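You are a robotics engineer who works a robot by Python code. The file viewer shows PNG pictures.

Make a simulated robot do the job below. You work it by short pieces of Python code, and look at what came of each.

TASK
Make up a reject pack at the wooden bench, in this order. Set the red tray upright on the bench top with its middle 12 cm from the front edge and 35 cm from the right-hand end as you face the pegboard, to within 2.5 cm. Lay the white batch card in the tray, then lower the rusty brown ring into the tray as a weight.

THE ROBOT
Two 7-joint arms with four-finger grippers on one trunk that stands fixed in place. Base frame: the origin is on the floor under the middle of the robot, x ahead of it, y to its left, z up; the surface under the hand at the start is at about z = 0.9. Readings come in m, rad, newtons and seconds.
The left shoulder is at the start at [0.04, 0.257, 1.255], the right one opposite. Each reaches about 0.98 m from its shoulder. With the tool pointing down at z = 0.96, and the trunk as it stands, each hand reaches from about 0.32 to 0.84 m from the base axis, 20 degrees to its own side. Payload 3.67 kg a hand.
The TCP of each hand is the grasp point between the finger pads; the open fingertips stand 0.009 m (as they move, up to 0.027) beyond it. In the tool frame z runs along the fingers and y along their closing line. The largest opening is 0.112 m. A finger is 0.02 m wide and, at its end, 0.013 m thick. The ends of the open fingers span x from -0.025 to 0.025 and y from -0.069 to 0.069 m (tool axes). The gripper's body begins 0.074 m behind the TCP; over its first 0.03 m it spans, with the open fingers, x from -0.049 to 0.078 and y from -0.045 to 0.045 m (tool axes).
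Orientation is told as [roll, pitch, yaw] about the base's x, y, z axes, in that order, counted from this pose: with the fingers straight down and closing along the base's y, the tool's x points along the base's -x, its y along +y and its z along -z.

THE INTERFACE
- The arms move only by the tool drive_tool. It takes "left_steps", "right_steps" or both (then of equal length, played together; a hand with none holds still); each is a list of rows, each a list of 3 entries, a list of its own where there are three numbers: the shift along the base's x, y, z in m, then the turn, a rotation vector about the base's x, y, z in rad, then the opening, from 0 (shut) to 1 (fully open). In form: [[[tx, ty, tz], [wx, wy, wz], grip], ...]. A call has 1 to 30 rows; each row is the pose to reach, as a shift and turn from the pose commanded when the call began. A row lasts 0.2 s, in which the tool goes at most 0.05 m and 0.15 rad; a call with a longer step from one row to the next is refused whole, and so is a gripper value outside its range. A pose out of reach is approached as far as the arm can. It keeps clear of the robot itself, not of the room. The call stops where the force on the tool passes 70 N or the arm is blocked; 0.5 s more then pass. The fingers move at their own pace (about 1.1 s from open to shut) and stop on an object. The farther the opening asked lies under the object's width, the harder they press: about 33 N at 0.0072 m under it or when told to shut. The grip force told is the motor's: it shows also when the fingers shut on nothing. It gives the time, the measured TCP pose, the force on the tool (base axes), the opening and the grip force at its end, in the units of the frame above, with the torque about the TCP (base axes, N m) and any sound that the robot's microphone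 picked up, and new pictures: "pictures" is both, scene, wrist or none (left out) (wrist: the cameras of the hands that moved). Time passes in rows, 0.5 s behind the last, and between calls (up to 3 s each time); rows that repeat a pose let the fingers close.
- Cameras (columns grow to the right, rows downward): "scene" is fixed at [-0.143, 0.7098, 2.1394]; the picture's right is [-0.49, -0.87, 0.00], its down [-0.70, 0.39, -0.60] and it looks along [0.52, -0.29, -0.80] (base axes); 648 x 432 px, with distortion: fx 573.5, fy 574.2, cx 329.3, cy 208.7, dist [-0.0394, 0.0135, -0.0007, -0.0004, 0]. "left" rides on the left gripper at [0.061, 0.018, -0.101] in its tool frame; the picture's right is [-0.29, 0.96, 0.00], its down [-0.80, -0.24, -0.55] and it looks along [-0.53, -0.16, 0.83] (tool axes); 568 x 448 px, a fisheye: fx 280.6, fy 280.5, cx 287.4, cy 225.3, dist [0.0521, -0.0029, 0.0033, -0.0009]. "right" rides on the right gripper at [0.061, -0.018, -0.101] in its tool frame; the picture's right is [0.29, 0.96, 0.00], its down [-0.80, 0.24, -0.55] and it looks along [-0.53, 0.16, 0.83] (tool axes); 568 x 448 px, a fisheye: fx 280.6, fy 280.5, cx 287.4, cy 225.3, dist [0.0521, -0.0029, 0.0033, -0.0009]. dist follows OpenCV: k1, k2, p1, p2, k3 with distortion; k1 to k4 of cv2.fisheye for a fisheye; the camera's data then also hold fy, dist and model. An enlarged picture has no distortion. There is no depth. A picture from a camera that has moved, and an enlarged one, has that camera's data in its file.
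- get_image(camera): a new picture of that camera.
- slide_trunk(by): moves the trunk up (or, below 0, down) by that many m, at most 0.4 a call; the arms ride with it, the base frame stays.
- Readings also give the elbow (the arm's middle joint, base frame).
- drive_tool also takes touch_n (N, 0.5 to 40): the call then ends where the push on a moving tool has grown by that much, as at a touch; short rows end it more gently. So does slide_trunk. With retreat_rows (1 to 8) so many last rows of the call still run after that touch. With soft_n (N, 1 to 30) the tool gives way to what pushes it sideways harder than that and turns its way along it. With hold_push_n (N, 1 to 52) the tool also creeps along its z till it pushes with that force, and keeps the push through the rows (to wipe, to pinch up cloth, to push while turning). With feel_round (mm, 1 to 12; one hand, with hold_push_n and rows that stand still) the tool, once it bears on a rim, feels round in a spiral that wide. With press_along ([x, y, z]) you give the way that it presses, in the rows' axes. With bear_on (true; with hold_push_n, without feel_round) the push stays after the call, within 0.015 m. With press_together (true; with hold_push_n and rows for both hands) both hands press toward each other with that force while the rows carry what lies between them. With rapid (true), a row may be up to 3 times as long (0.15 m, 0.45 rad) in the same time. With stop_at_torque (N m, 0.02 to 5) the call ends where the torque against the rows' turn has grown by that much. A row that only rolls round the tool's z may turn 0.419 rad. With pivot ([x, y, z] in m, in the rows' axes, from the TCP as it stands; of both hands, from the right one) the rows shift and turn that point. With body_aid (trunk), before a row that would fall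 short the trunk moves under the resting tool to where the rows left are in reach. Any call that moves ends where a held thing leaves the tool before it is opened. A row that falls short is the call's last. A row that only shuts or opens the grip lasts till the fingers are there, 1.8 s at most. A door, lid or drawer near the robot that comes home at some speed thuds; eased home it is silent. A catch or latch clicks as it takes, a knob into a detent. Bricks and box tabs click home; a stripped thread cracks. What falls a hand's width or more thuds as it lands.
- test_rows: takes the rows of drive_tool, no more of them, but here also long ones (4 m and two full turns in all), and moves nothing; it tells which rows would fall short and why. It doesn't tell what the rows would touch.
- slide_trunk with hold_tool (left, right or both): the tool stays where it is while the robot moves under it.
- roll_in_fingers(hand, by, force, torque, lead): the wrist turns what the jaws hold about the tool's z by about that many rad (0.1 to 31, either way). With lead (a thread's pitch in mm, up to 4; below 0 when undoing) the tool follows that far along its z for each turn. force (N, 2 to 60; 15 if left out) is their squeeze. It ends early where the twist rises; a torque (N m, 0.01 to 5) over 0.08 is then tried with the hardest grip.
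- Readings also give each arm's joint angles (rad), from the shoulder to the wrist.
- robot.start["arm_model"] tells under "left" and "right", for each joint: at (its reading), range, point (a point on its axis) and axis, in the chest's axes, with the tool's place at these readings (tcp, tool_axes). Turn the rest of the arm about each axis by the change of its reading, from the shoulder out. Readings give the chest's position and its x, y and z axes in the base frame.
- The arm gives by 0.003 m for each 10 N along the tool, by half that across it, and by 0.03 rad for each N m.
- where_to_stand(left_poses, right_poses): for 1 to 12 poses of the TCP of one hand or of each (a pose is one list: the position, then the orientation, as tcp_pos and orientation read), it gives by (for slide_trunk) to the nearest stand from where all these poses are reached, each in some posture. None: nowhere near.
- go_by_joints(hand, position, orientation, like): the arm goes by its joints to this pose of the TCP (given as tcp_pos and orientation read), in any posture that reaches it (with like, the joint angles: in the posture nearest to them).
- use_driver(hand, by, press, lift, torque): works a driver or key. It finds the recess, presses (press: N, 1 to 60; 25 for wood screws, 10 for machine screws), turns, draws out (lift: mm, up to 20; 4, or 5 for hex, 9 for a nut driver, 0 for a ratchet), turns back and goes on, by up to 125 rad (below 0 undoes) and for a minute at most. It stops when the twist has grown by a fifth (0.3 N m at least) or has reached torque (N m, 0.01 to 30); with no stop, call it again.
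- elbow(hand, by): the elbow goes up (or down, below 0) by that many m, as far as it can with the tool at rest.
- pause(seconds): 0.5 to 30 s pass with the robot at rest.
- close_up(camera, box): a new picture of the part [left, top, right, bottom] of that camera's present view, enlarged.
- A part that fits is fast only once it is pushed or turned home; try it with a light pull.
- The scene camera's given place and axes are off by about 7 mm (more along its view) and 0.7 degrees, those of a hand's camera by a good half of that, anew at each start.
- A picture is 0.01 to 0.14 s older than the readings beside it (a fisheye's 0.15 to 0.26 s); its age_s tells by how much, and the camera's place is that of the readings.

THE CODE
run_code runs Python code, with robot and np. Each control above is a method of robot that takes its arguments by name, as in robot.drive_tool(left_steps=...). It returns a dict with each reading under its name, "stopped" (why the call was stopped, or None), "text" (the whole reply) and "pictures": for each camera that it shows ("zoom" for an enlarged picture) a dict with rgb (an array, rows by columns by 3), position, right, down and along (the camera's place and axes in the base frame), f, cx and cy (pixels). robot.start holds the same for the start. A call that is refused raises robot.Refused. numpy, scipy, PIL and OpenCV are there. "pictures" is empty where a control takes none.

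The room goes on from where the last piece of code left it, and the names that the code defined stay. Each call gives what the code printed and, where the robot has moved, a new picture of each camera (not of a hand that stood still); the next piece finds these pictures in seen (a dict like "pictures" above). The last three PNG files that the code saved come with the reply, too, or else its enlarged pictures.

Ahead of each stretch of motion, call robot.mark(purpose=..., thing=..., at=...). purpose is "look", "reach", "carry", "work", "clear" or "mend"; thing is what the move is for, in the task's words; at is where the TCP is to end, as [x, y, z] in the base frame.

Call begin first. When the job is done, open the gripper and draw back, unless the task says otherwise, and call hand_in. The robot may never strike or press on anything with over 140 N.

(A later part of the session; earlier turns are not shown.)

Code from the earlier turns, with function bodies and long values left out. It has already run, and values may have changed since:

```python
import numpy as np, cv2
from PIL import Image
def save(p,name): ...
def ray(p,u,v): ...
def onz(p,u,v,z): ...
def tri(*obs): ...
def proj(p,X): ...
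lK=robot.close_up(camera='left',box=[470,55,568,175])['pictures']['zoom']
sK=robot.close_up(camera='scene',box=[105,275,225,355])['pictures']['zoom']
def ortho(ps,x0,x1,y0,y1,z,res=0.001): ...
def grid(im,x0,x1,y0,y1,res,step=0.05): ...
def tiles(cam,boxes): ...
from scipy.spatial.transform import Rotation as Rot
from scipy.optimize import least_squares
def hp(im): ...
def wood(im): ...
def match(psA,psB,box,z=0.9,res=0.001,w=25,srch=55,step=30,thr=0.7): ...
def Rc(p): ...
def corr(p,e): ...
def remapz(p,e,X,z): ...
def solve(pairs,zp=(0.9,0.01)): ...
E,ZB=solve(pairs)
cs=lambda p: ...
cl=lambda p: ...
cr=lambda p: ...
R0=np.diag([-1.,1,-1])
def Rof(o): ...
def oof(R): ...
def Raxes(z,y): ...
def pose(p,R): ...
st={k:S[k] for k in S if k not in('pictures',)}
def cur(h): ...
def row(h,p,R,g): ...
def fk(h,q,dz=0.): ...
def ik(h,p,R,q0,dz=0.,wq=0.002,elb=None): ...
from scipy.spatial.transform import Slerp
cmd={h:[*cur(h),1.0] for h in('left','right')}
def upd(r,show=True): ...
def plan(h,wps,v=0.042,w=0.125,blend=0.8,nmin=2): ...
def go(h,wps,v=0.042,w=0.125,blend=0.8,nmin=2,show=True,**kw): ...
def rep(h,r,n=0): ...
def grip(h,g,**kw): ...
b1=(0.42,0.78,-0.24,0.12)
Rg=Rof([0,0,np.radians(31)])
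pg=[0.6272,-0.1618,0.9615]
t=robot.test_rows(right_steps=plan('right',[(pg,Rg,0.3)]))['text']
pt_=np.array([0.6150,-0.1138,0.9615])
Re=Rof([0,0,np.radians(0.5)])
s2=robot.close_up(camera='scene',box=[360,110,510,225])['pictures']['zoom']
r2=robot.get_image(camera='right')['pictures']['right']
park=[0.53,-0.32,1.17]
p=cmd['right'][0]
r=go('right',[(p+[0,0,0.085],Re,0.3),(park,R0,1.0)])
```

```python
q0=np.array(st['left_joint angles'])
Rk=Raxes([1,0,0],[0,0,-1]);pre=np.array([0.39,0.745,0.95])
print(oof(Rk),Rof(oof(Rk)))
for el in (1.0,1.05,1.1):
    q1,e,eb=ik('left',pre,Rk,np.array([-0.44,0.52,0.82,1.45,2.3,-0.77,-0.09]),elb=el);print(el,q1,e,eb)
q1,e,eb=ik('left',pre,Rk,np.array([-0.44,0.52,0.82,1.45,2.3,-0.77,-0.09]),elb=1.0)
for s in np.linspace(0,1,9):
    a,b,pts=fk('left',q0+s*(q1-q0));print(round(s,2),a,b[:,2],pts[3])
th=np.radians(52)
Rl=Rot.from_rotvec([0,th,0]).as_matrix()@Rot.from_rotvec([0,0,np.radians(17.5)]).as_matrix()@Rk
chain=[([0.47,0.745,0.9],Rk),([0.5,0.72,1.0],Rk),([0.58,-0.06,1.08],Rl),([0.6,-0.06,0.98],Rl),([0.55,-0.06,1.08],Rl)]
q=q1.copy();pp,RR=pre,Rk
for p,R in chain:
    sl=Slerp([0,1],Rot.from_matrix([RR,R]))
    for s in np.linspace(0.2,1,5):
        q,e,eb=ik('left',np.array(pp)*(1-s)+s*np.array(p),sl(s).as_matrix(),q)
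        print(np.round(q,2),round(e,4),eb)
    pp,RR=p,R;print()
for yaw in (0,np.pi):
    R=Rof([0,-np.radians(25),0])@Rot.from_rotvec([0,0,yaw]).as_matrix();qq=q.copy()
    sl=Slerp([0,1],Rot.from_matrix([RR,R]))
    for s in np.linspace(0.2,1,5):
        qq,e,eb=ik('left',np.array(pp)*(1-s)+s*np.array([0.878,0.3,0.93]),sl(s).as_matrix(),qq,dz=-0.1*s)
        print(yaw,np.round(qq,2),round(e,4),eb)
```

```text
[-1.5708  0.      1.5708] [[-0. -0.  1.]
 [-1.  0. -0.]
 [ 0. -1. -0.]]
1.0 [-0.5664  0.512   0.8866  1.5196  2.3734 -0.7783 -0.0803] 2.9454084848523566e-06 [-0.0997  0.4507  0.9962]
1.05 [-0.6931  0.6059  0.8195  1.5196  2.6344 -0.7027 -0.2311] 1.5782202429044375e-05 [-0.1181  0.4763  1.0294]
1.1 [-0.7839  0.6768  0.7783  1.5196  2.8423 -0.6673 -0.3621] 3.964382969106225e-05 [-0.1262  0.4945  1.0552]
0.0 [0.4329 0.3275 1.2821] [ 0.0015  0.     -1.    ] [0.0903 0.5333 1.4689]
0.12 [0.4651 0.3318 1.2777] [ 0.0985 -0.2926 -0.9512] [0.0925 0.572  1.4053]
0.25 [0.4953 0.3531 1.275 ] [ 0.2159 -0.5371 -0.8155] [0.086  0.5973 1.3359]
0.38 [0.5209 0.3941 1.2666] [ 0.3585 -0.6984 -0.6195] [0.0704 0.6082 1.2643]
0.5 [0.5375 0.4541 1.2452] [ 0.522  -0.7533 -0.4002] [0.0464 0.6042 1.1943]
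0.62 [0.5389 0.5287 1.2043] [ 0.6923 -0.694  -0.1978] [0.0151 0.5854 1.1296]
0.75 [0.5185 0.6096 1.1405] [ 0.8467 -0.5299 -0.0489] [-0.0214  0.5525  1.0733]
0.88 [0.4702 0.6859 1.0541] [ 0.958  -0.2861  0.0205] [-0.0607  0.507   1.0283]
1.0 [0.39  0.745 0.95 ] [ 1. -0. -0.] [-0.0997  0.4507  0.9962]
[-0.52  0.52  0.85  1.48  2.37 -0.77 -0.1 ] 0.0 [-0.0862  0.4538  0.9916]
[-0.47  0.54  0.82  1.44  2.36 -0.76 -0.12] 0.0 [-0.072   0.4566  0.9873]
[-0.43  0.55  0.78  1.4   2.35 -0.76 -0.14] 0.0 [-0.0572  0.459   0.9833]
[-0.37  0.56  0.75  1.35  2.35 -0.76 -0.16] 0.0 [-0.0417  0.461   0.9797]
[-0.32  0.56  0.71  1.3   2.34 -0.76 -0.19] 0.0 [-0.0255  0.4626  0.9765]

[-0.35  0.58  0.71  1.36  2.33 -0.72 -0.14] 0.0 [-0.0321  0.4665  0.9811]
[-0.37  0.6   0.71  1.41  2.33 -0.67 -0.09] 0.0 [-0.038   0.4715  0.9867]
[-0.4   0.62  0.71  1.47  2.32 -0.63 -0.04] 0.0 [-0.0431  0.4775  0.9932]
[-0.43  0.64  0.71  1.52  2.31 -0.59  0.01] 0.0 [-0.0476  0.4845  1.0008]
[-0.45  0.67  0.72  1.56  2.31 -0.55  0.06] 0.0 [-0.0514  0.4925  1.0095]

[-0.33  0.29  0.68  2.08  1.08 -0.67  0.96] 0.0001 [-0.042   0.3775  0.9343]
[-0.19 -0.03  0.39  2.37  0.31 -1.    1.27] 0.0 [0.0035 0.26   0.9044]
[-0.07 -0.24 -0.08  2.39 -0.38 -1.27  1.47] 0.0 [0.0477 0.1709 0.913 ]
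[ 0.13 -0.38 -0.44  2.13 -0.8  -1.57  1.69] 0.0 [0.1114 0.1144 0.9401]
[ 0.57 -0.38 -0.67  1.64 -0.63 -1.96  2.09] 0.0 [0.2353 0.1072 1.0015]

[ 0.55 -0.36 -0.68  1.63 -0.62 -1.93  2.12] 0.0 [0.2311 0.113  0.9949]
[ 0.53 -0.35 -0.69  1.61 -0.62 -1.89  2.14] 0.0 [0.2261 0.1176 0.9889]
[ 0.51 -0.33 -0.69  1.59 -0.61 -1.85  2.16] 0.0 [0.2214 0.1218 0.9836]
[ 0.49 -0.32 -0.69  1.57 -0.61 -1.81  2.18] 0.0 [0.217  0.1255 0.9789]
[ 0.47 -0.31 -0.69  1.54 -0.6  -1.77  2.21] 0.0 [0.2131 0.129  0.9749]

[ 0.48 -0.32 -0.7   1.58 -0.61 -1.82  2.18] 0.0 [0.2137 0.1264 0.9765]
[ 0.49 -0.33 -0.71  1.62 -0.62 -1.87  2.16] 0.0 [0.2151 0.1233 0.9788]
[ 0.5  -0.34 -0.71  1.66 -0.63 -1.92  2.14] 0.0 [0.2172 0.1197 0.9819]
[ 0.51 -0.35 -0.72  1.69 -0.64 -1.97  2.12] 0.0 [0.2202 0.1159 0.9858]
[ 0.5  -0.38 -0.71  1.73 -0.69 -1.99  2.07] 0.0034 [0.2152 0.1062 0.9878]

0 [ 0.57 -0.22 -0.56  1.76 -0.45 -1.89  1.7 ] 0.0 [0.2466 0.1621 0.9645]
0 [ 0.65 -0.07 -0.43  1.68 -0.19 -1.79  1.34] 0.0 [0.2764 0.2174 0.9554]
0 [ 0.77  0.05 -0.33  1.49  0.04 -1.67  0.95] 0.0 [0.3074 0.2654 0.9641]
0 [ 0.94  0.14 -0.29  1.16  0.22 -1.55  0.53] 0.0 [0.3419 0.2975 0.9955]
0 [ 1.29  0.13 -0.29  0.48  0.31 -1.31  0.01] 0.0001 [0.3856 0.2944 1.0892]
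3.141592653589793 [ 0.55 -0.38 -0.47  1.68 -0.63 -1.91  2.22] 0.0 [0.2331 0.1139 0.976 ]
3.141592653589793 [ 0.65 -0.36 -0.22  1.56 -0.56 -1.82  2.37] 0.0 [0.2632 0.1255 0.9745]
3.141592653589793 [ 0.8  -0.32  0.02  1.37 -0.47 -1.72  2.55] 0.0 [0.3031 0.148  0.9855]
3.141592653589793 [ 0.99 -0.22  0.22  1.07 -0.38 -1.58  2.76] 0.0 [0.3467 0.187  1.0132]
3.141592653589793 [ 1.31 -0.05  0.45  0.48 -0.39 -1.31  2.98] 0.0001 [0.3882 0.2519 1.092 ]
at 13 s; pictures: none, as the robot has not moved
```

```python
def chainsim(q,pp,RR,chain,n=4,wq=0.002):
    for p,R,el in chain:
        sl=Slerp([0,1],Rot.from_matrix([RR,R]));e0=fk('left',q)[2][3][2]
        for s in np.linspace(1/n,1,n):
            q,e,eb=ik('left',np.array(pp)*(1-s)+s*np.array(p),sl(s).as_matrix(),q,elb=None if el is None else e0+(el-e0)*s,wq=wq)
            print('  ',np.round(q,2),round(e,4),np.round(eb,2))
        pp,RR=p,R
    return q
for sgn,qs in ((-1,[2.5,1.2,2.3,1.5,-1.4,-1.3,-1.3]),(1,[2.5,1.2,2.3,1.5,-1.4,-1.3,1.85]),(-1,q1)):
    Rk_=Raxes([1,0,0],[0,0,sgn])
    qa,e,eb=ik('left',pre,Rk_,np.array(qs));print('start',sgn,qa,e,eb)
    Rl=Rot.from_rotvec([0,th,0]).as_matrix()@Rot.from_rotvec([0,0,np.radians(17.5)]).as_matrix()@Rk_
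    chainsim(qa,pre,Rk_,[([0.5,0.72,1.0],Rk_,None),([0.58,-0.06,1.05],Rl,1.2),([0.85,0.3,0.95],Rof([0,-np.radians(28),0]),1.2)])
```

```text
start -1 [ 2.5345  1.2407  2.2775  1.5192 -1.3899 -1.438  -1.2686] 2.287590926277563e-06 [0.1099 0.5971 1.3179]
   [ 2.55  1.21  2.32  1.54 -1.37 -1.38 -1.27] 0.0 [0.12 0.59 1.33]
   [ 2.56  1.18  2.36  1.55 -1.36 -1.33 -1.28] 0.0 [0.12 0.59 1.34]
   [ 2.57  1.16  2.41  1.56 -1.35 -1.27 -1.28] 0.0 [0.13 0.59 1.34]
   [ 2.57  1.15  2.47  1.56 -1.33 -1.21 -1.29] 0.0 [0.13 0.59 1.35]
   [ 2.95  1.08  2.46  2.16 -0.87 -0.87 -1.99] 0.0001 [0.09 0.58 1.4 ]
   [ 2.95  1.41  2.55  2.47 -0.56 -1.04 -2.69] 0.0998 [0.07 0.61 1.29]
   [ 2.95  1.89  2.55  2.49 -0.56 -0.99 -2.98] 0.2213 [0.04 0.58 1.13]
   [ 2.95  2.55  2.29  2.28 -0.96 -0.98 -2.98] 0.3673 [0.   0.43 0.95]
   [ 2.95  1.67  2.55  2.49 -0.6  -0.71 -2.98] 0.37 [0.06 0.6  1.2 ]
   [ 2.95  1.41  2.55  2.37 -0.82 -0.54 -2.98] 0.3714 [0.07 0.61 1.29]
   [ 2.95  1.21  2.55  2.23 -1.05 -0.41 -2.98] 0.3818 [0.09 0.59 1.36]
   [ 2.95  1.08  2.55  2.11 -1.32 -0.32 -2.98] 0.4051 [0.1  0.58 1.4 ]
start 1 [ 2.5342  1.2405  2.2776  1.5193 -1.3897 -1.4382  1.873 ] 2.277827459869944e-06 [0.11   0.5971 1.318 ]
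   [ 2.55  1.21  2.32  1.54 -1.37 -1.39  1.87] 0.0 [0.12 0.59 1.33]
   [ 2.56  1.18  2.36  1.55 -1.36 -1.33  1.86] 0.0 [0.12 0.59 1.34]
   [ 2.57  1.16  2.41  1.56 -1.35 -1.27  1.86] 0.0 [0.13 0.59 1.34]
   [ 2.57  1.15  2.47  1.56 -1.33 -1.21  1.86] 0.0 [0.13 0.59 1.35]
   [ 2.95  1.08  2.46  2.16 -0.87 -0.87  1.15] 0.0001 [0.09 0.58 1.4 ]
   [ 2.95  1.41  2.55  2.47 -0.56 -1.04  0.45] 0.0998 [0.07 0.61 1.29]
   [ 2.95  2.55  2.55  2.49 -0.57 -1.28 -0.71] 0.147 [0.01 0.44 0.95]
   [ 2.95  2.55  2.53  2.49 -0.35 -1.17 -0.75] 0.2948 [0.01 0.44 0.95]
   [ 2.95  2.55  2.55  2.45 -0.39 -1.22 -0.34] 0.2866 [0.01 0.44 0.95]
   [ 2.95  2.55  2.55  2.36 -0.46 -1.18  0.11] 0.3098 [0.01 0.44 0.95]
   [ 2.95  2.55  2.55  2.25 -0.54 -1.12  0.58] 0.3584 [0.01 0.44 0.95]
   [ 2.95  1.29  2.55  2.13 -0.87 -0.37  2.65] 0.404 [0.08 0.6  1.33]
start -1 [-0.5664  0.512   0.8866  1.5196  2.3734 -0.7782 -0.0803] 4.5170487461990255e-10 [-0.0997  0.4507  0.9962]
   [-0.54  0.55  0.85  1.54  2.36 -0.72 -0.05] 0.0 [-0.09  0.46  1.  ]
   [-0.52  0.59  0.81  1.55  2.34 -0.66 -0.01] 0.0 [-0.08  0.47  1.  ]
   [-0.49  0.63  0.76  1.56  2.33 -0.6   0.02] 0.0 [-0.07  0.48  1.01]
   [-0.46  0.68  0.71  1.56  2.32 -0.54  0.06] 0.0 [-0.05  0.49  1.01]
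   [-0.54  0.55  0.55  2.16  0.75 -0.46  1.51] 0.0002 [-0.09  0.45  0.99]
   [-0.16  1.05 -0.17  2.41  0.01 -1.11  2.58] 0.0001 [0.04 0.56 1.07]
   [ 1.    0.72 -1.24  2.2   0.25 -1.76  2.84] 0.0 [0.29 0.47 1.11]
   [ 1.32  0.12 -1.42  1.64  0.62 -1.92  2.98] 0.0 [0.38 0.27 1.17]
   [ 1.33  0.38 -1.45  1.69  0.66 -1.64  2.49] 0.0 [0.37 0.36 1.18]
   [ 1.34  0.57 -1.46  1.59  0.76 -1.35  1.92] 0.0 [0.35 0.42 1.19]
   [ 1.35  0.62 -1.47  1.33  0.96 -1.12  1.23] 0.0 [0.34 0.44 1.19]
   [ 1.37  0.5  -1.46  0.82  1.25 -1.    0.38] 0.0 [0.36 0.4  1.19]
at 13 s; pictures: none, as the robot has not moved
```

```python
for dz in (0,-0.1):
  for yaw in (0,10,17.5):
    for el in (1.05,1.12,1.2):
        Rl=Rot.from_rotvec([0,0,np.radians(yaw-17.5)]).as_matrix()@Rot.from_rotvec([0,th,0]).as_matrix()@Rot.from_rotvec([0,0,np.radians(17.5)]).as_matrix()@Rk
        out=[]
        for z in (1.06,0.975):
            q,e,eb=ik('left',np.array([0.61,-0.06,z]),Rl,np.array([1.2,0.12,-1.3,1.64,0.5,-1.8,2.6]),dz=dz,elb=el+dz);out+= [np.round(q,2),round(e,4)]
        print(dz,yaw,el,*out,np.round(eb,2))
for dz in (0,-0.05,-0.1,-0.13):
    for t in (20,22,24,26,28):
        R=Rof([0,-np.radians(t),0]);p=np.array([0.872,0.30,0.901])-R@[0.019,0,0.023]
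        q,e,eb=ik('left',p,R,np.array([1.37,0.5,-1.46,0.82,1.25,-1.,0.38]),dz=dz);print(dz,t,np.round(q,2),round(e,4))
```

```text
0 0 1.05 [ 0.96  0.09 -1.04  1.7   0.21 -1.84  2.39] 0.0 [ 0.95  0.17 -1.21  1.66  0.24 -1.69  2.53] 0.0 [0.33 0.29 1.06]
0 0 1.12 [ 1.15  0.18 -1.23  1.7   0.44 -1.78  2.57] 0.0 [ 1.15  0.22 -1.41  1.66  0.44 -1.63  2.7 ] 0.0 [0.36 0.3  1.12]
0 0 1.2 [ 1.37  0.23 -1.44  1.7   0.66 -1.68  2.74] 0.0 [ 1.38  0.23 -1.64  1.66  0.65 -1.52  2.87] 0.0 [0.38 0.31 1.19]
0 10 1.05 [ 0.97  0.02 -1.04  1.62  0.14 -1.93  2.5 ] 0.0 [ 0.96  0.09 -1.2   1.57  0.2  -1.79  2.65] 0.0 [0.34 0.26 1.06]
0 10 1.12 [ 1.16  0.11 -1.22  1.62  0.4  -1.89  2.68] 0.0 [ 1.15  0.15 -1.41  1.57  0.43 -1.74  2.82] 0.0 [0.37 0.28 1.12]
0 10 1.2 [ 1.37  0.16 -1.44  1.62  0.66 -1.79  2.86] 0.0 [ 1.36  0.16 -1.62  1.57  0.66 -1.64  2.98] 0.0 [0.39 0.28 1.18]
0 17.5 1.05 [ 1.05  0.01 -1.11  1.55  0.21 -1.99  2.66] 0.0001 [ 0.96  0.04 -1.19  1.5   0.17 -1.86  2.73] 0.0 [0.34 0.24 1.06]
0 17.5 1.12 [ 1.16  0.05 -1.21  1.55  0.37 -1.96  2.76] 0.0 [ 1.15  0.09 -1.4   1.5   0.43 -1.81  2.91] 0.0 [0.37 0.26 1.12]
0 17.5 1.2 [ 1.37  0.11 -1.43  1.55  0.66 -1.86  2.95] 0.0 [ 1.25  0.1  -1.5   1.5   0.54 -1.77  2.98] 0.0001 [0.38 0.26 1.15]
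-0.1 0 1.05 [ 1.06 -0.   -0.9   1.68  0.21 -1.99  2.27] 0.0001 [ 0.97  0.07 -1.01  1.7   0.2  -1.86  2.36] 0.0 [0.34 0.26 0.97]
-0.1 0 1.12 [ 1.16  0.07 -1.    1.68  0.37 -1.96  2.39] 0.0 [ 1.15  0.17 -1.19  1.7   0.43 -1.81  2.54] 0.0 [0.37 0.29 1.02]
-0.1 0 1.2 [ 1.37  0.17 -1.21  1.68  0.64 -1.86  2.57] 0.0 [ 1.37  0.23 -1.41  1.7   0.67 -1.7   2.71] 0.0 [0.38 0.3  1.09]
-0.1 10 1.05 [ 1.32  0.08 -1.15  1.6   0.53 -1.99  2.64] 0.0003 [ 0.97  0.   -1.01  1.62  0.12 -1.96  2.47] 0.0 [0.34 0.23 0.97]
-0.1 10 1.12 [ 1.32  0.08 -1.15  1.6   0.53 -1.99  2.64] 0.0001 [ 1.16  0.09 -1.19  1.62  0.39 -1.91  2.66] 0.0 [0.37 0.26 1.02]
-0.1 10 1.2 [ 1.37  0.1  -1.21  1.6   0.6  -1.96  2.69] 0.0 [ 1.37  0.16 -1.41  1.62  0.65 -1.81  2.84] 0.0 [0.39 0.28 1.09]
-0.1 17.5 1.05 [ 1.46  0.07 -1.29  1.53  0.69 -1.99  2.84] 0.0003 [ 1.14  0.03 -1.17  1.55  0.33 -1.99  2.72] 0.0002 [0.37 0.24 1.02]
-0.1 17.5 1.12 [ 1.46  0.07 -1.29  1.53  0.69 -1.99  2.84] 0.0002 [ 1.16  0.04 -1.18  1.55  0.35 -1.98  2.74] 0.0 [0.37 0.24 1.03]
-0.1 17.5 1.2 [ 1.46  0.07 -1.29  1.53  0.69 -1.99  2.84] 0.0001 [ 1.37  0.1  -1.4   1.55  0.65 -1.89  2.92] 0.0 [0.39 0.26 1.09]
0 20 [ 1.39  0.15 -1.37  0.17  1.36 -1.05  0.03] 0.0183
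0 22 [ 1.39  0.15 -1.37  0.17  1.36 -1.02  0.03] 0.0119
0 24 [ 1.39  0.15 -1.37  0.18  1.35 -0.99  0.03] 0.0055
0 26 [ 1.37  0.21 -1.39  0.28  1.34 -0.97  0.09] 0.0002
0 28 [ 1.36  0.3  -1.42  0.47  1.31 -0.95  0.2 ] 0.0
-0.05 20 [ 1.46  0.15 -1.37  0.17  1.36 -1.12  0.03] 0.0131
-0.05 22 [ 1.46  0.15 -1.37  0.18  1.36 -1.1   0.03] 0.0065
-0.05 24 [ 1.45  0.18 -1.38  0.24  1.35 -1.08  0.06] 0.0003
-0.05 26 [ 1.43  0.3  -1.41  0.46  1.32 -1.05  0.18] 0.0001
-0.05 28 [ 1.42  0.36 -1.42  0.58  1.3  -1.02  0.24] 0.0
-0.1 20 [ 1.53  0.15 -1.37  0.17  1.36 -1.19  0.03] 0.0106
-0.1 22 [ 1.52  0.15 -1.36  0.18  1.36 -1.17  0.03] 0.0039
-0.1 24 [ 1.5   0.25 -1.39  0.36  1.34 -1.15  0.12] 0.0001
-0.1 26 [ 1.49  0.33 -1.41  0.52  1.33 -1.13  0.2 ] 0.0
-0.1 28 [ 1.48  0.39 -1.42  0.62  1.3  -1.1   0.26] 0.0
-0.13 20 [ 1.56  0.15 -1.36  0.17  1.35 -1.23  0.03] 0.0105
-0.13 22 [ 1.56  0.15 -1.36  0.18  1.36 -1.21  0.03] 0.0037
-0.13 24 [ 1.54  0.25 -1.39  0.37  1.35 -1.19  0.12] 0.0001
-0.13 26 [ 1.53  0.33 -1.4   0.53  1.33 -1.17  0.2 ] 0.0
-0.13 28 [ 1.52  0.39 -1.41  0.63  1.31 -1.14  0.26] 0.0
at 13 s; pictures: none, as the robot has not moved
```

```python
pre=np.array([0.40,0.745,0.945])
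q1,e,eb=ik('left',pre,Rk,np.array([-0.44,0.52,0.82,1.45,2.3,-0.77,-0.09]),elb=0.99)
robot.mark(purpose='reach',thing='white batch card',at=[0.469,0.745,0.90])
r=upd(robot.go_by_joints(hand='left',position=pre.tolist(),orientation=[float(x) for x in oof(Rk)],like=q1.tolist()),False);rep('left',r)
cmd['left']=[pre.copy(),Rk,1.0]
l1=robot.get_image(camera='left')['pictures']['left']
print(proj(cl(l1),[[0.4867,0.7284,ZB],[0.5966,0.8264,ZB]]))
s3=robot.close_up(camera='scene',box=[105,275,315,432])['pictures']['zoom'];save(s3,'z1.png')
```

```text
0 rows; stopped: None {'tcp_pos': [0.4007, 0.7455, 0.9452], 'orientation': [-1.567, -0.002, 1.569], 'wrist_force': [0.0, 0.4, 0.0], 'ft_torque': [-0.01, -0.03, 0.0], 'grip_width': 0.1119, 'gripper_force': 0.0, 'joint angles': [-0.515, 0.496, 0.89, 1.508, 2.306, -0.796, -0.054], 'elbow': [-0.0925, 0.4489, 0.9875]} chest [0.0036, 0.0012, 1.2556] ['time: 20.7']
[[347.6201 112.774 ]
 [346.4518 176.069 ]]
at 21 s; pictures: scene, left, z1.png
```

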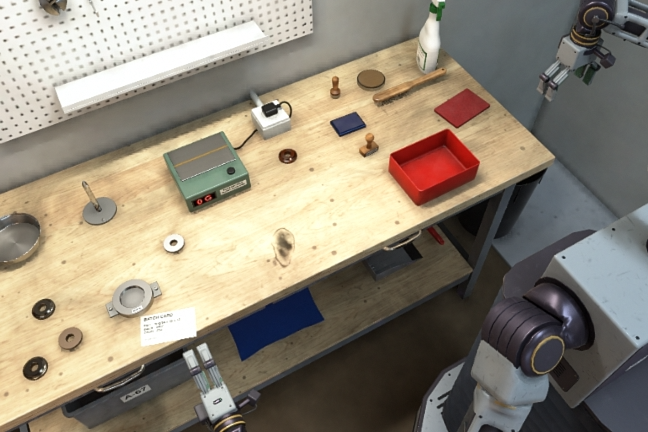

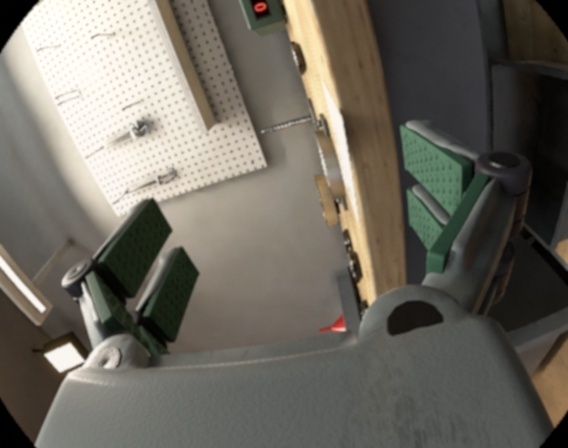

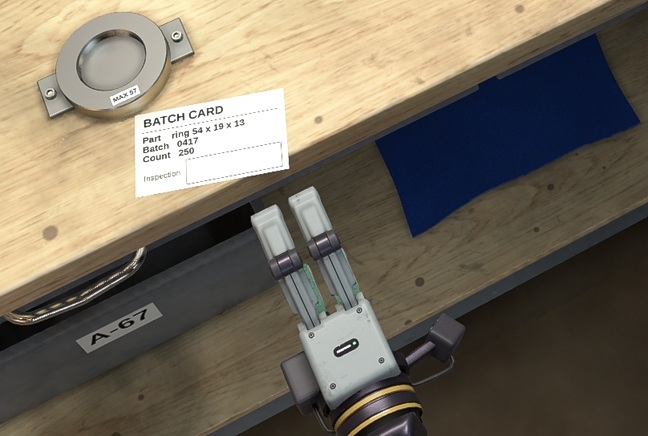

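```python
l2=robot.close_up(camera='left',box=[280,65,440,225])['pictures']['zoom']
cardW=np.array([[0.5969,0.8264,ZB],[0.5587,0.7059,ZB],[0.4867,0.7283,ZB],[0.5251,0.8491,ZB]])
def over(p,X,pc=None,name='z1.png',col=(255,0,255)):
    im=p['rgb'].copy()
    for u,v in proj(pc or p,X): cv2.circle(im,(int(round(u)),int(round(v))),4,col,1)
    Image.fromarray(im).save(name)
over(l2,np.vstack([cardW,[[0.498,y,ZB] for y in (0.70,0.72,0.8,0.85)]]),cl(l2));print(proj(cl(l2),cardW))
l3=robot.close_up(camera='left',box=[320,220,390,290])['pictures']['zoom'];save(l3,'z2.png')
l4=robot.close_up(camera='left',box=[80,180,240,340])['pictures']['zoom'];save(l4,'z3.png')
```

```text
[[200.3318 421.7637]
 [145.3677  84.0018]
 [211.0093 219.9837]
 [252.5345 570.32  ]]
at 21 s; pictures: z1.png, z2.png, z3.png
```

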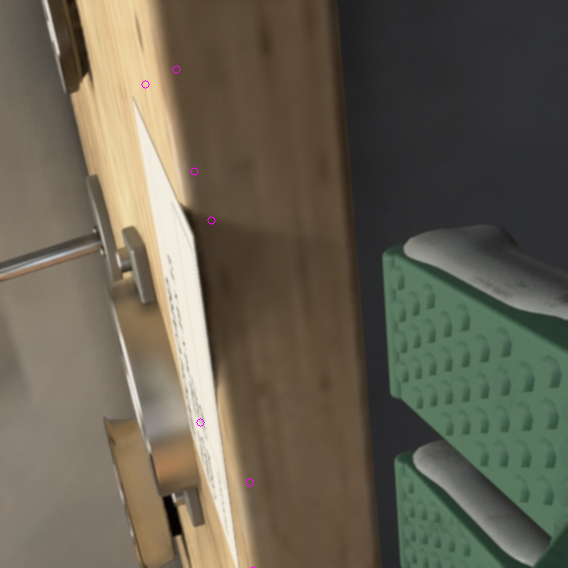

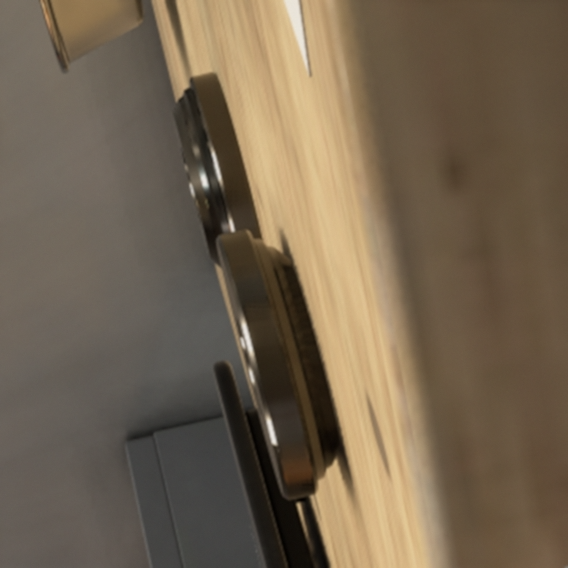

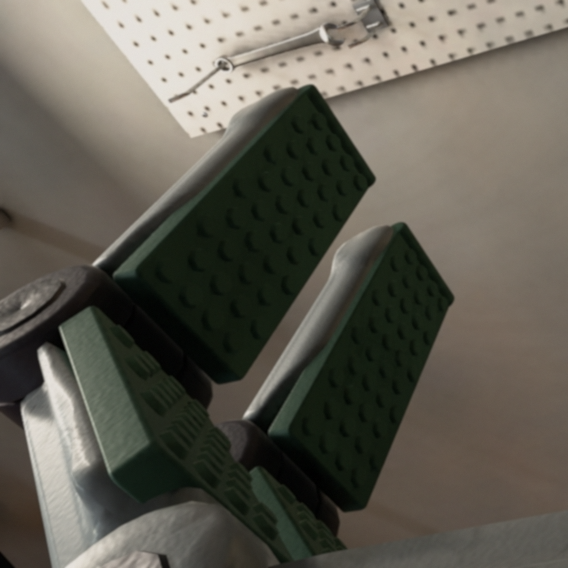

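```python
r=go('left',[([0.435,0.7505,0.903],Rk,0.22),([0.452,0.7505,0.902],Rk,0.14)],v=0.014)
l5=robot.close_up(camera='left',box=[220,110,360,250])['pictures']['zoom'];save(l5,'z1.png')
s4=robot.close_up(camera='scene',box=[130,295,250,375])['pictures']['zoom'];save(s4,'z2.png')
print(l5['f'],l5['cx'],l5['cy'],l5['position'])
```

```text
8 rows; stopped: None {'tcp_pos': [0.4519, 0.7503, 0.9031], 'orientation': [-1.57, -0.001, 1.568], 'wrist_force': [-1.3, -0.3, -1.5], 'ft_torque': [-0.01, 0.0, -0.02], 'grip_width': 0.0166, 'gripper_force': 0.1, 'joint angles': [-0.344, 0.539, 0.771, 1.321, 2.302, -0.801, -0.152], 'elbow': [-0.0359, 0.4549, 0.9742], "joints allow a turn about the tool's z of": [2.967, -3.316]} chest [0.0036, 0.0006, 1.2533] ['time: 22.6', "left joints allow a turn about the tool's z of: [2.967, -3.316]"]
1063.0 272.9 470.2 [0.35   0.6884 0.8837]
at 23 s; pictures: scene, left, z1.png, z2.png
```

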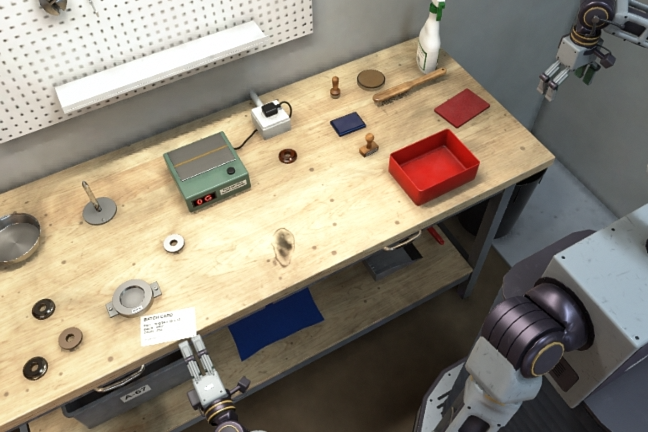

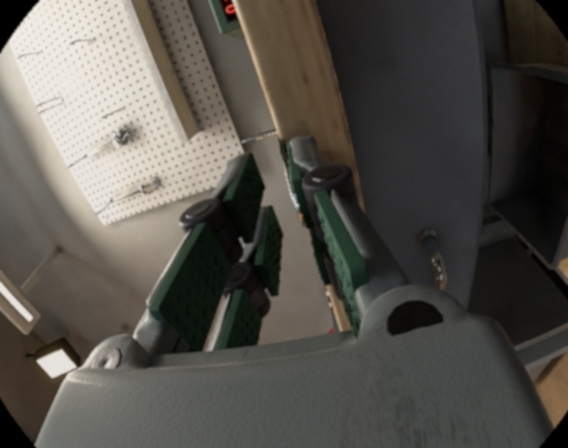

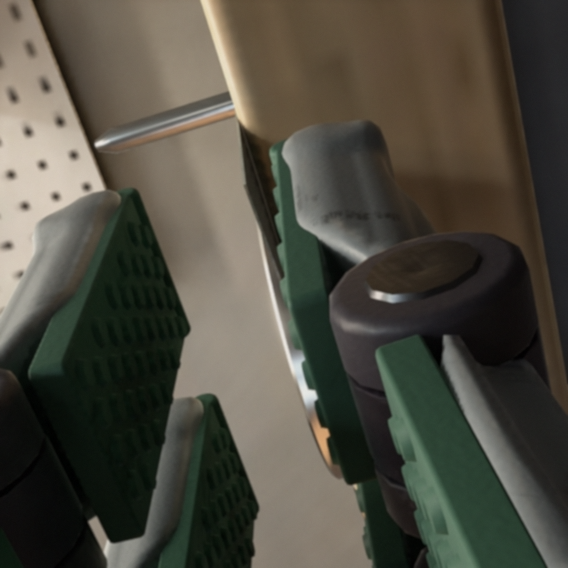

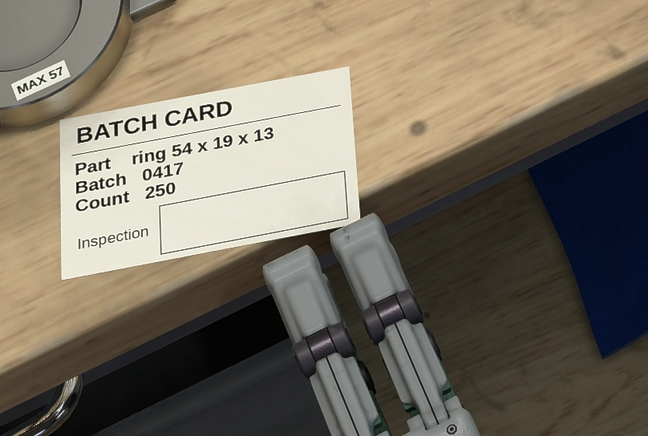

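```python
def toolcam(p,e):
    q=dict(p);q['position']=np.array([0.061,0.018,-0.101])
    R=np.stack([[-0.2884,0.9575,0.0],[-0.7985,-0.2405,-0.552],[-0.5285,-0.1592,0.8339]],1);U,_,V=np.linalg.svd(R);R=U@V
    q['right'],q['down'],q['along']=R.T;return corr(q,e)
obs=[(l2,(384,252),.025,1,0),(l2,(390,397),.005,1,0),(l2,(395,458),-.005,1,0),
     (l4,(313,86),.025,-1,0),(l4,(376,180),.005,-1,0),(l4,(404,223),-.005,-1,0),(l4,(454,299),-.025,-1,0),
     (l5,(135,190),.025,-1,1),(l5,(190,330),.005,-1,1),(l5,(216,395),-.005,-1,1),(l5,(259,510),-.025,-1,1),(l5,(270,147),.025,1,1)]
def f(x):
    r=[]
    for p,uv,X,s,k in obs:
        c=0.015*np.sign(X);X=c+(X-c)*x[9]
        r+=list((proj(toolcam(p,x[:6]),[X,s*((0.056,0.0083)[k]+x[8]),x[6+k]])[0]-uv)/1.5)
    return np.r_[r,x[:3]/0.003,x[3:6]/0.006,(x[6]-0.009)/0.001,(x[7]-0.027)/0.001,x[8]/0.001,(x[9]-1)/0.1]
s=least_squares(f,np.r_[np.zeros(6),.009,.027,0,1],x_scale=0.01);print(s.x,np.round(s.fun[:26]*1.5,1));EL=s.x[:6]
cl2=lambda p:corr(p,EL)
for zt in (0.031,0.035,0.039): print('corner in tool',onz(toolcam(l5,EL),246,187,zt),'edge',onz(toolcam(l5,EL),238,120,zt+0.011))
print(tri((cl2(l5),246,187),(cl2(l2),194,237),(cl2(lK),159,241)))
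print(tri((cl2(l5),246,187),(cl2(l2),194,237),(cs(sK),495,329.5)))
print('scene: finger tip',onz(cs(s4),375,212,0.903+0.0083+0.011),onz(cs(s4),330,231,0.903+0.0083+0.011),onz(cs(s4),262,266,0.922))
```

```text
[ 0.0018 -0.0015  0.0013 -0.0021 -0.0015  0.0012  0.0091  0.0266  0.0002
  0.9944] [-1.1  0.8  1.2 -1.4 -0.2  0.6 -0.1 -1.4  0.1  0.6  0.5  0.8  0.4  0.5
  0.6 -1.7  0.2  1.  -1.1  0.5 -0.6 -0.6  0.3  0.4  0.9 -0.8]
corner in tool [0.0199 0.0038 0.031 ] edge [0.0252 0.0041 0.042 ]
corner in tool [0.0186 0.0033 0.035 ] edge [0.0242 0.0037 0.046 ]
corner in tool [0.0173 0.0028 0.039 ] edge [0.0232 0.0032 0.05  ]
(array([0.4856, 0.7302, 0.8992]), [0.0010342723146592083, 0.001194217217386623, 0.00032759215926940314])
(array([0.486 , 0.7296, 0.8993]), [0.001424655745601253, 0.0011262002395046762, 0.0013876730490792993])
scene: finger tip [0.4761 0.721  0.9223] [0.4774 0.7407 0.9223] [0.4768 0.7712 0.922 ]
at 23 s; pictures: none, as the robot has not moved
```

```python
p=cmd['left'][0]
r=go('left',[(p+[0.019,0,-0.0022],Rk,0.14)],v=0.004,touch_n=2.5)
l6=robot.close_up(camera='left',box=[220,110,360,250])['pictures']['zoom'];save(l6,'z1.png')
s5=robot.close_up(camera='scene',box=[160,315,220,355])['pictures']['zoom'];save(s5,'z2.png')
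```

```text
8 rows; stopped: None {'tcp_pos': [0.4703, 0.7509, 0.9002], 'orientation': [-1.57, 0.0, 1.567], 'wrist_force': [-0.6, -0.6, -0.2], 'ft_torque': [-0.02, -0.01, -0.04], 'grip_width': 0.0166, 'gripper_force': 0.1, 'joint angles': [-0.295, 0.553, 0.742, 1.285, 2.288, -0.792, -0.155], 'elbow': [-0.0196, 0.4581, 0.9731], "joints allow a turn about the tool's z of": [2.967, -3.316]} chest [0.0038, 0.0006, 1.2533] ['time: 24.4', "left joints allow a turn about the tool's z of: [2.967, -3.316]"]
at 24 s; pictures: scene, left, z1.png, z2.png
```

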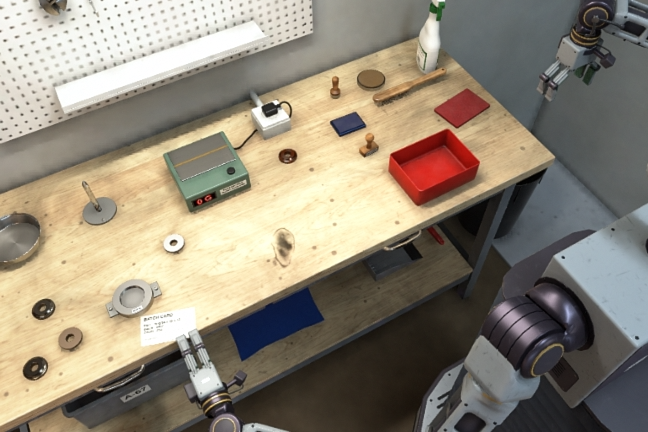

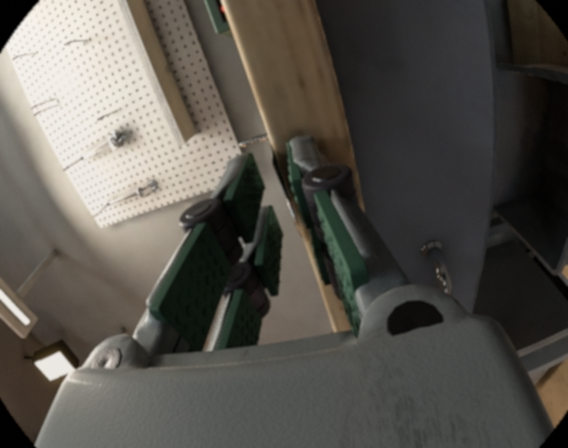

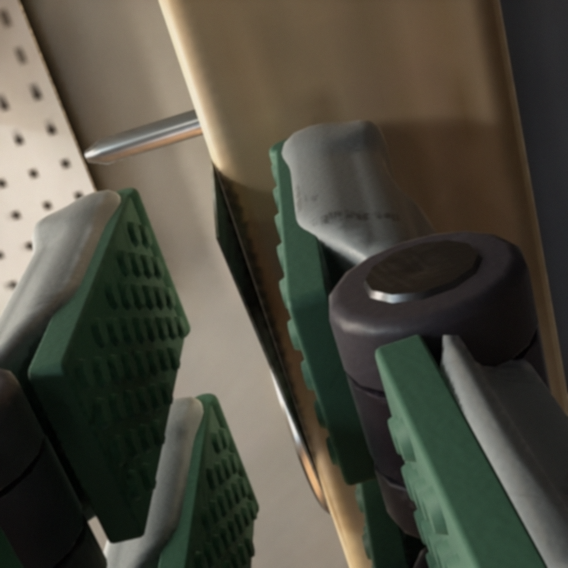

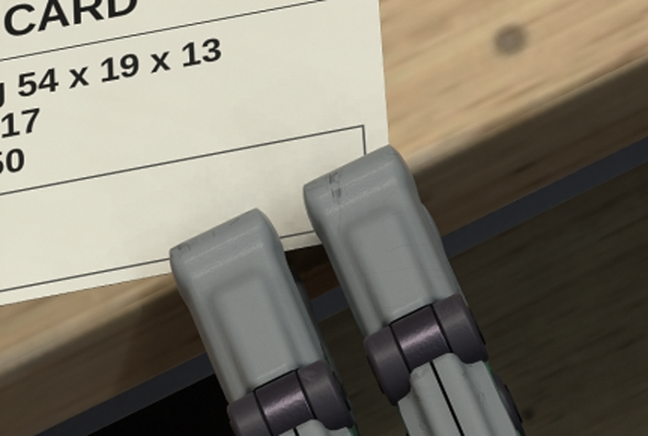

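```python
for zt in (0.014,0.016,0.018,0.02): print('corner in tool',onz(toolcam(l6,EL),217,238,zt),'edge',onz(toolcam(l6,EL),214,165,zt+0.011))
r=grip('left',0)
l7=robot.close_up(camera='left',box=[220,110,360,250])['pictures']['zoom'];save(l7,'z1.png')
s5=robot.close_up(camera='scene',box=[130,295,250,375])['pictures']['zoom'];save(s5,'z2.png')
```

```text
corner in tool [0.0206 0.001  0.014 ] edge [0.0254 0.0017 0.025 ]
corner in tool [0.0199 0.0007 0.016 ] edge [0.0248 0.0014 0.027 ]
corner in tool [0.0192 0.0003 0.018 ] edge [0.0242 0.0011 0.029 ]
corner in tool [0.0185 0.     0.02  ] edge [0.0236 0.0008 0.031 ]
1 rows; stopped: None {'tcp_pos': [0.4708, 0.7506, 0.9004], 'orientation': [-1.569, 0.002, 1.566], 'wrist_force': [0.4, -0.1, 0.3], 'mean force': [-0.25, -0.23, 0.11], 'ft_torque': [0.02, -0.03, -0.04], 'grip_width': 0.0007, 'gripper_force': 26.4, 'joint angles': [-0.295, 0.553, 0.74, 1.285, 2.288, -0.791, -0.154], 'elbow': [-0.0196, 0.4581, 0.9731], "joints allow a turn about the tool's z of": [2.967, -3.316]} chest [0.0037, 0.0006, 1.2533] ['time: 25.0', "left joints allow a turn about the tool's z of: [2.967, -3.316]"]
at 25 s; pictures: scene, left, z1.png, z2.png
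```

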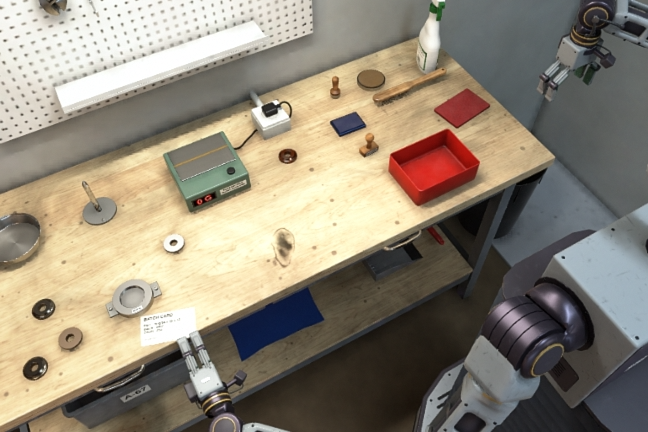

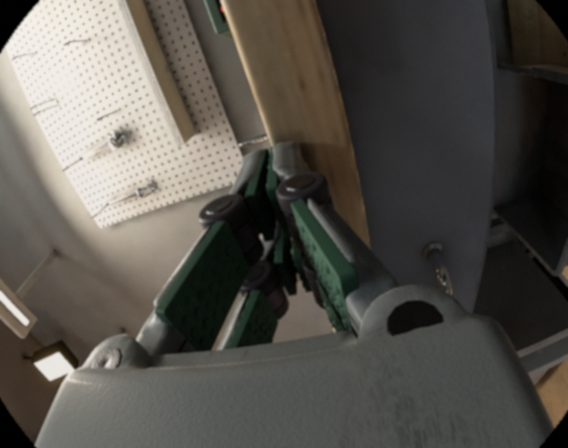

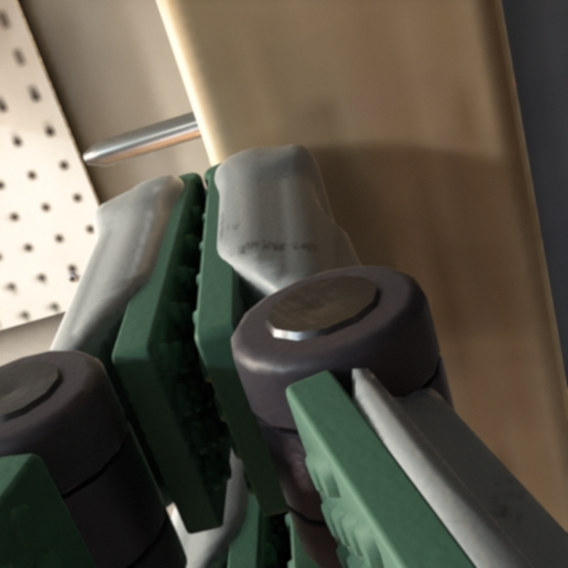

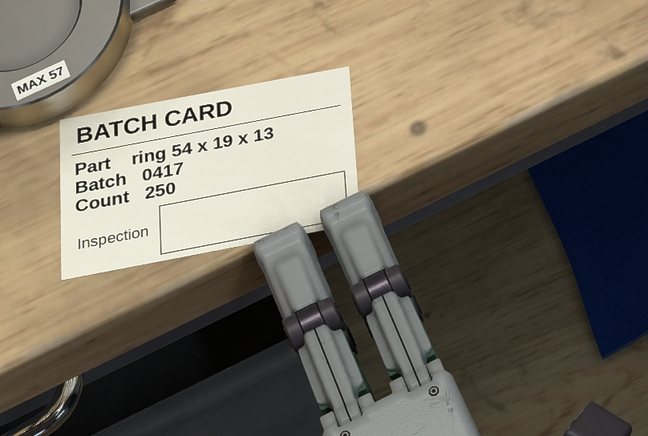

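```python
cardT=(cardW-cardW[2])@Rk+[0.0197,0,0.0168];print(cardT)
def laypose(thd,yawd,xf=0.668,yc=-0.016,zf=0.904):
    R=Rot.from_rotvec([0,0,np.radians(yawd-17.6)]).as_matrix()@Rot.from_rotvec([0,np.radians(thd),0]).as_matrix()@Rot.from_rotvec([0,0,np.radians(17.6)]).as_matrix()@Rk
    return np.array([xf,yc,zf])-R@cardT[:2].mean(0),R
p=cmd['left'][0]
for yawd in (17.6,12,6,0):
    pl,Rl=laypose(49,yawd)
    wps=[(p+[-0.003,0,0.07],Rk,0),([0.57,0.45,1.06],Slerp([0,1],Rot.from_matrix([Rk,Rl]))(0.4).as_matrix(),0),(pl+[-0.01,0,0.095],Rl,0),(pl,Rl,0)]
    rows=plan('left',wps);print(yawd,pl,len(rows),robot.test_rows(left_steps=rows)['text'])
print(cardT@Rl.T+pl)
```

```text
[[-0.0784  0.      0.127 ]
 [ 0.0421  0.      0.0888]
 [ 0.0197  0.      0.0168]
 [-0.1011  0.      0.0552]]
17.6 [ 0.6041 -0.0659  0.9775] 27 every row is in reach
12 [ 0.5996 -0.0595  0.9775] 27 every row is in reach
6 [ 0.5954 -0.0521  0.9775] 27 every row is in reach
0 [ 0.592  -0.0443  0.9775] 26 every row is in reach
[[ 0.6871  0.0442  0.904 ]
 [ 0.6489 -0.0762  0.904 ]
 [ 0.6016 -0.0617  0.9609]
 [ 0.64    0.0591  0.9608]]
at 25 s; pictures: scene
```

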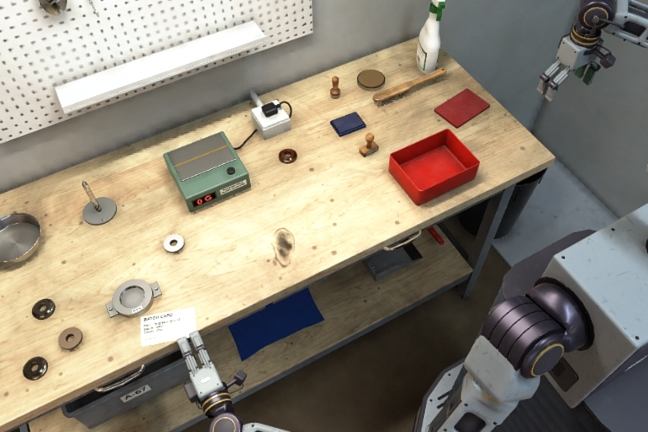

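```python
pl,Rl=laypose(49,16)
robot.mark(purpose='carry',thing='white batch card',at=pl.tolist())
r=go('left',[(p+[-0.003,0,0.045],Rk,0),(p+[0.01,-0.03,0.085],Rk,0)],v=0.025)
s5=robot.close_up(camera='scene',box=[105,260,255,360])['pictures']['zoom']
pc,Rcur=cur('left');over(s5,cardT@Rcur.T+pc,cs(s5),'z1.png')
```

```text
7 rows; stopped: None {'tcp_pos': [0.4825, 0.7205, 0.9834], 'orientation': [-1.569, 0.002, 1.568], 'wrist_force': [-1.4, 1.1, 0.2], 'ft_torque': [0.01, 0.03, -0.01], 'grip_width': 0.0007, 'gripper_force': 27.1, 'joint angles': [-0.452, 0.606, 0.761, 1.567, 2.258, -0.611, 0.061], 'elbow': [-0.0586, 0.4755, 0.9989], "joints allow a turn about the tool's z of": [3.142, -3.316]} chest [0.004, 0.0003, 1.2551] ['time: 26.8', "left joints allow a turn about the tool's z of: [3.142, -3.316]"]
at 27 s; pictures: scene, left, z1.png
```

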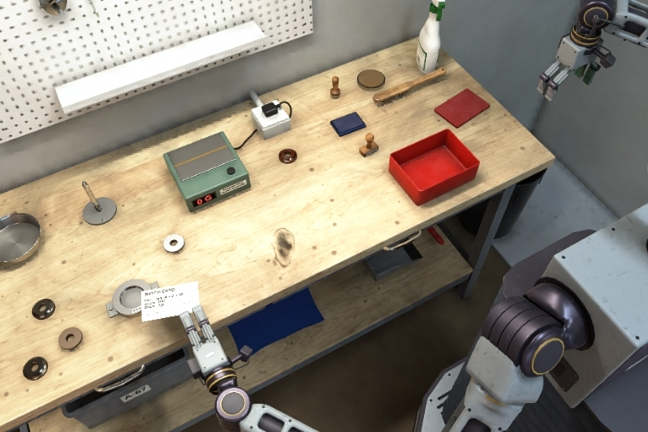

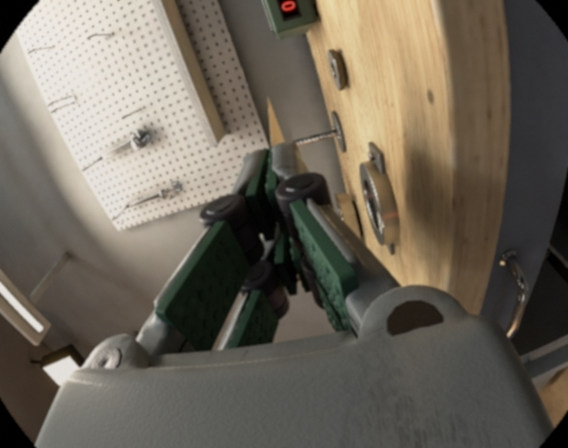

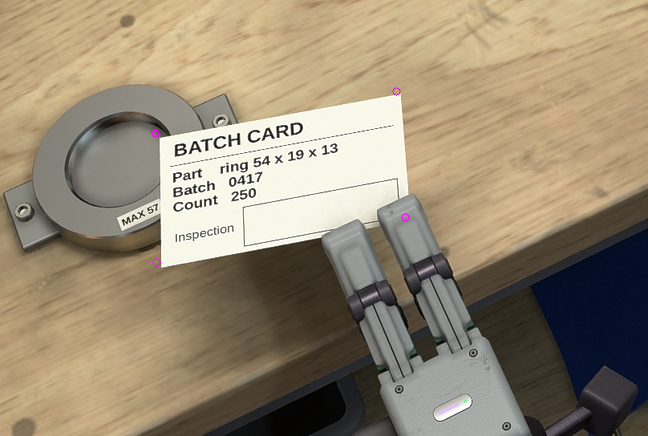

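```python
wps=[([0.57,0.45,1.06],Slerp([0,1],Rot.from_matrix([Rk,Rl]))(0.4).as_matrix(),0),(pl+[-0.01,0,0.095],Rl,0)]
t=robot.test_rows(left_steps=plan('left',wps+[(pl,Rl,0)]))['text'];print(t)
if t.startswith('every'):
    r=go('left',wps,blend=2)
    s5=robot.close_up(camera='scene',box=[360,100,525,210])['pictures']['zoom']
    pc,Rcur=cur('left');over(s5,cardT@Rcur.T+pc,cs(s5),'z1.png')
    r5=robot.close_up(camera='right',box=[370,120,568,320])['pictures']['zoom'];over(r5,cardT@Rcur.T+pc,cr(r5),'z2.png')
```

```text
every row is in reach
22 rows; stopped: None {'tcp_pos': [0.5934, -0.0638, 1.0735], 'orientation': [-0.741, -0.233, 1.748], 'wrist_force': [0.2, -0.2, 0.3], 'ft_torque': [-0.01, 0.01, -0.04], 'grip_width': 0.0007, 'gripper_force': 27.0, 'joint angles': [0.684, -0.229, -0.798, 1.648, -0.419, -1.974, 2.244], 'elbow': [0.2724, 0.1516, 1.0094], "joints allow a turn about the tool's z of": [5.411, 0.0]} chest [0.0061, -0.0025, 1.2548] ['time: 33.3', "left joints allow a turn about the tool's z of: [5.411, 0.0]"]
at 33 s; pictures: scene, left, z1.png, z2.png
```

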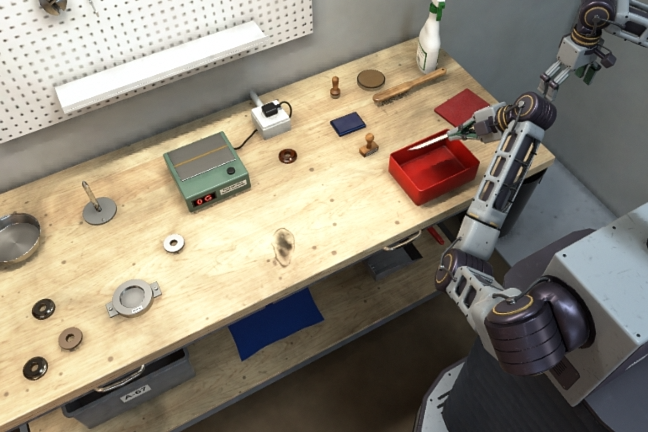

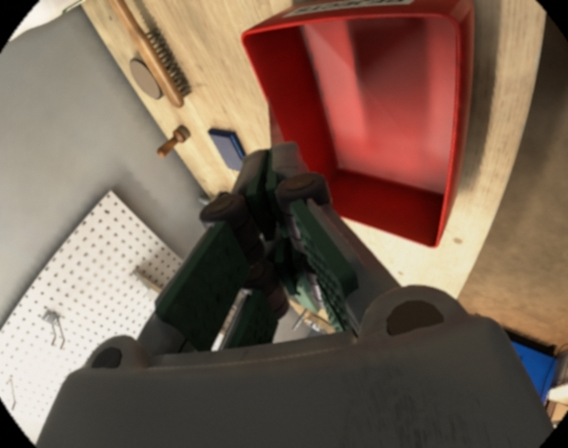

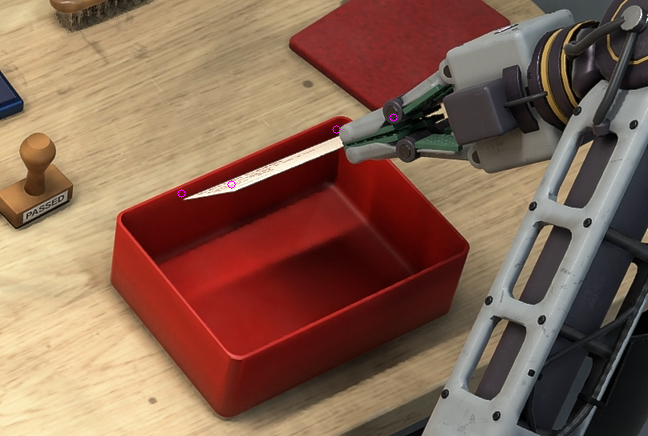

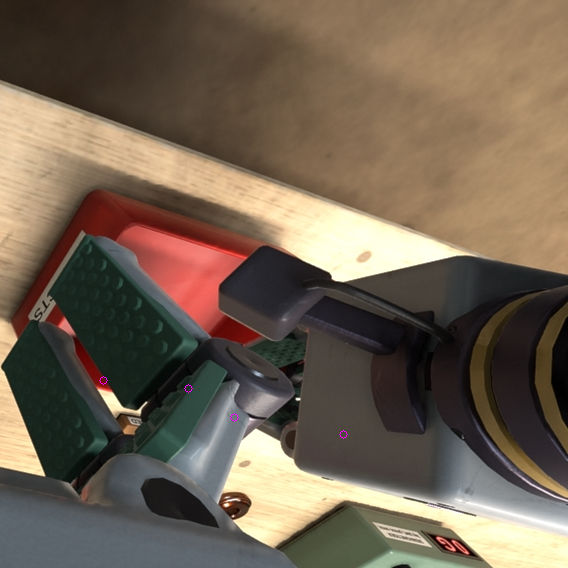

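```python
r=go('left',[(pl+[0,0,0.018],Rl,0)],v=0.025)
if not r['stopped']: r=go('left',[(pl+[0,0,0.0],Rl,0)],v=0.005,touch_n=2)
s5=robot.close_up(camera='scene',box=[375,115,510,205])['pictures']['zoom']
pc,Rcur=cur('left');over(s5,cardT@Rcur.T+pc,cs(s5),'z1.png');print(cardT@Rcur.T+pc)
l8=robot.close_up(camera='left',box=[200,40,400,240])['pictures']['zoom'];over(l8,cardT@Rcur.T+pc,cl2(l8),'z2.png')
```

```text
6 rows; stopped: None {'tcp_pos': [0.6037, -0.0622, 0.9949], 'orientation': [-0.741, -0.233, 1.748], 'wrist_force': [0.7, -1.1, -0.6], 'ft_torque': [-0.02, 0.01, 0.01], 'grip_width': 0.0007, 'gripper_force': 27.1, 'joint angles': [0.592, -0.178, -0.831, 1.588, -0.426, -1.834, 2.325], 'elbow': [0.2479, 0.1709, 0.985], "joints allow a turn about the tool's z of": [6.283, -0.175]} chest [0.0061, -0.0025, 1.2549] ['time: 35.0', "left joints allow a turn about the tool's z of: [6.283, -0.175]"]
6 rows; stopped: None {'tcp_pos': [0.6037, -0.0632, 0.9776], 'orientation': [-0.741, -0.233, 1.748], 'wrist_force': [0.5, -0.5, -0.5], 'ft_torque': [0.04, -0.02, 0.04], 'grip_width': 0.0007, 'gripper_force': 27.3, 'joint angles': [0.571, -0.173, -0.836, 1.571, -0.433, -1.803, 2.342], 'elbow': [0.2435, 0.1742, 0.9797], "joints allow a turn about the tool's z of": [6.283, -0.175]} chest [0.006, -0.0023, 1.2549] ['time: 36.7', "left joints allow a turn about the tool's z of: [6.283, -0.175]"]
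[[ 0.6708  0.0483  0.9045]
 [ 0.6673 -0.0781  0.9041]
 [ 0.6177 -0.0773  0.961 ]
 [ 0.6214  0.0495  0.9613]]
at 37 s; pictures: scene, left, z1.png, z2.png
```

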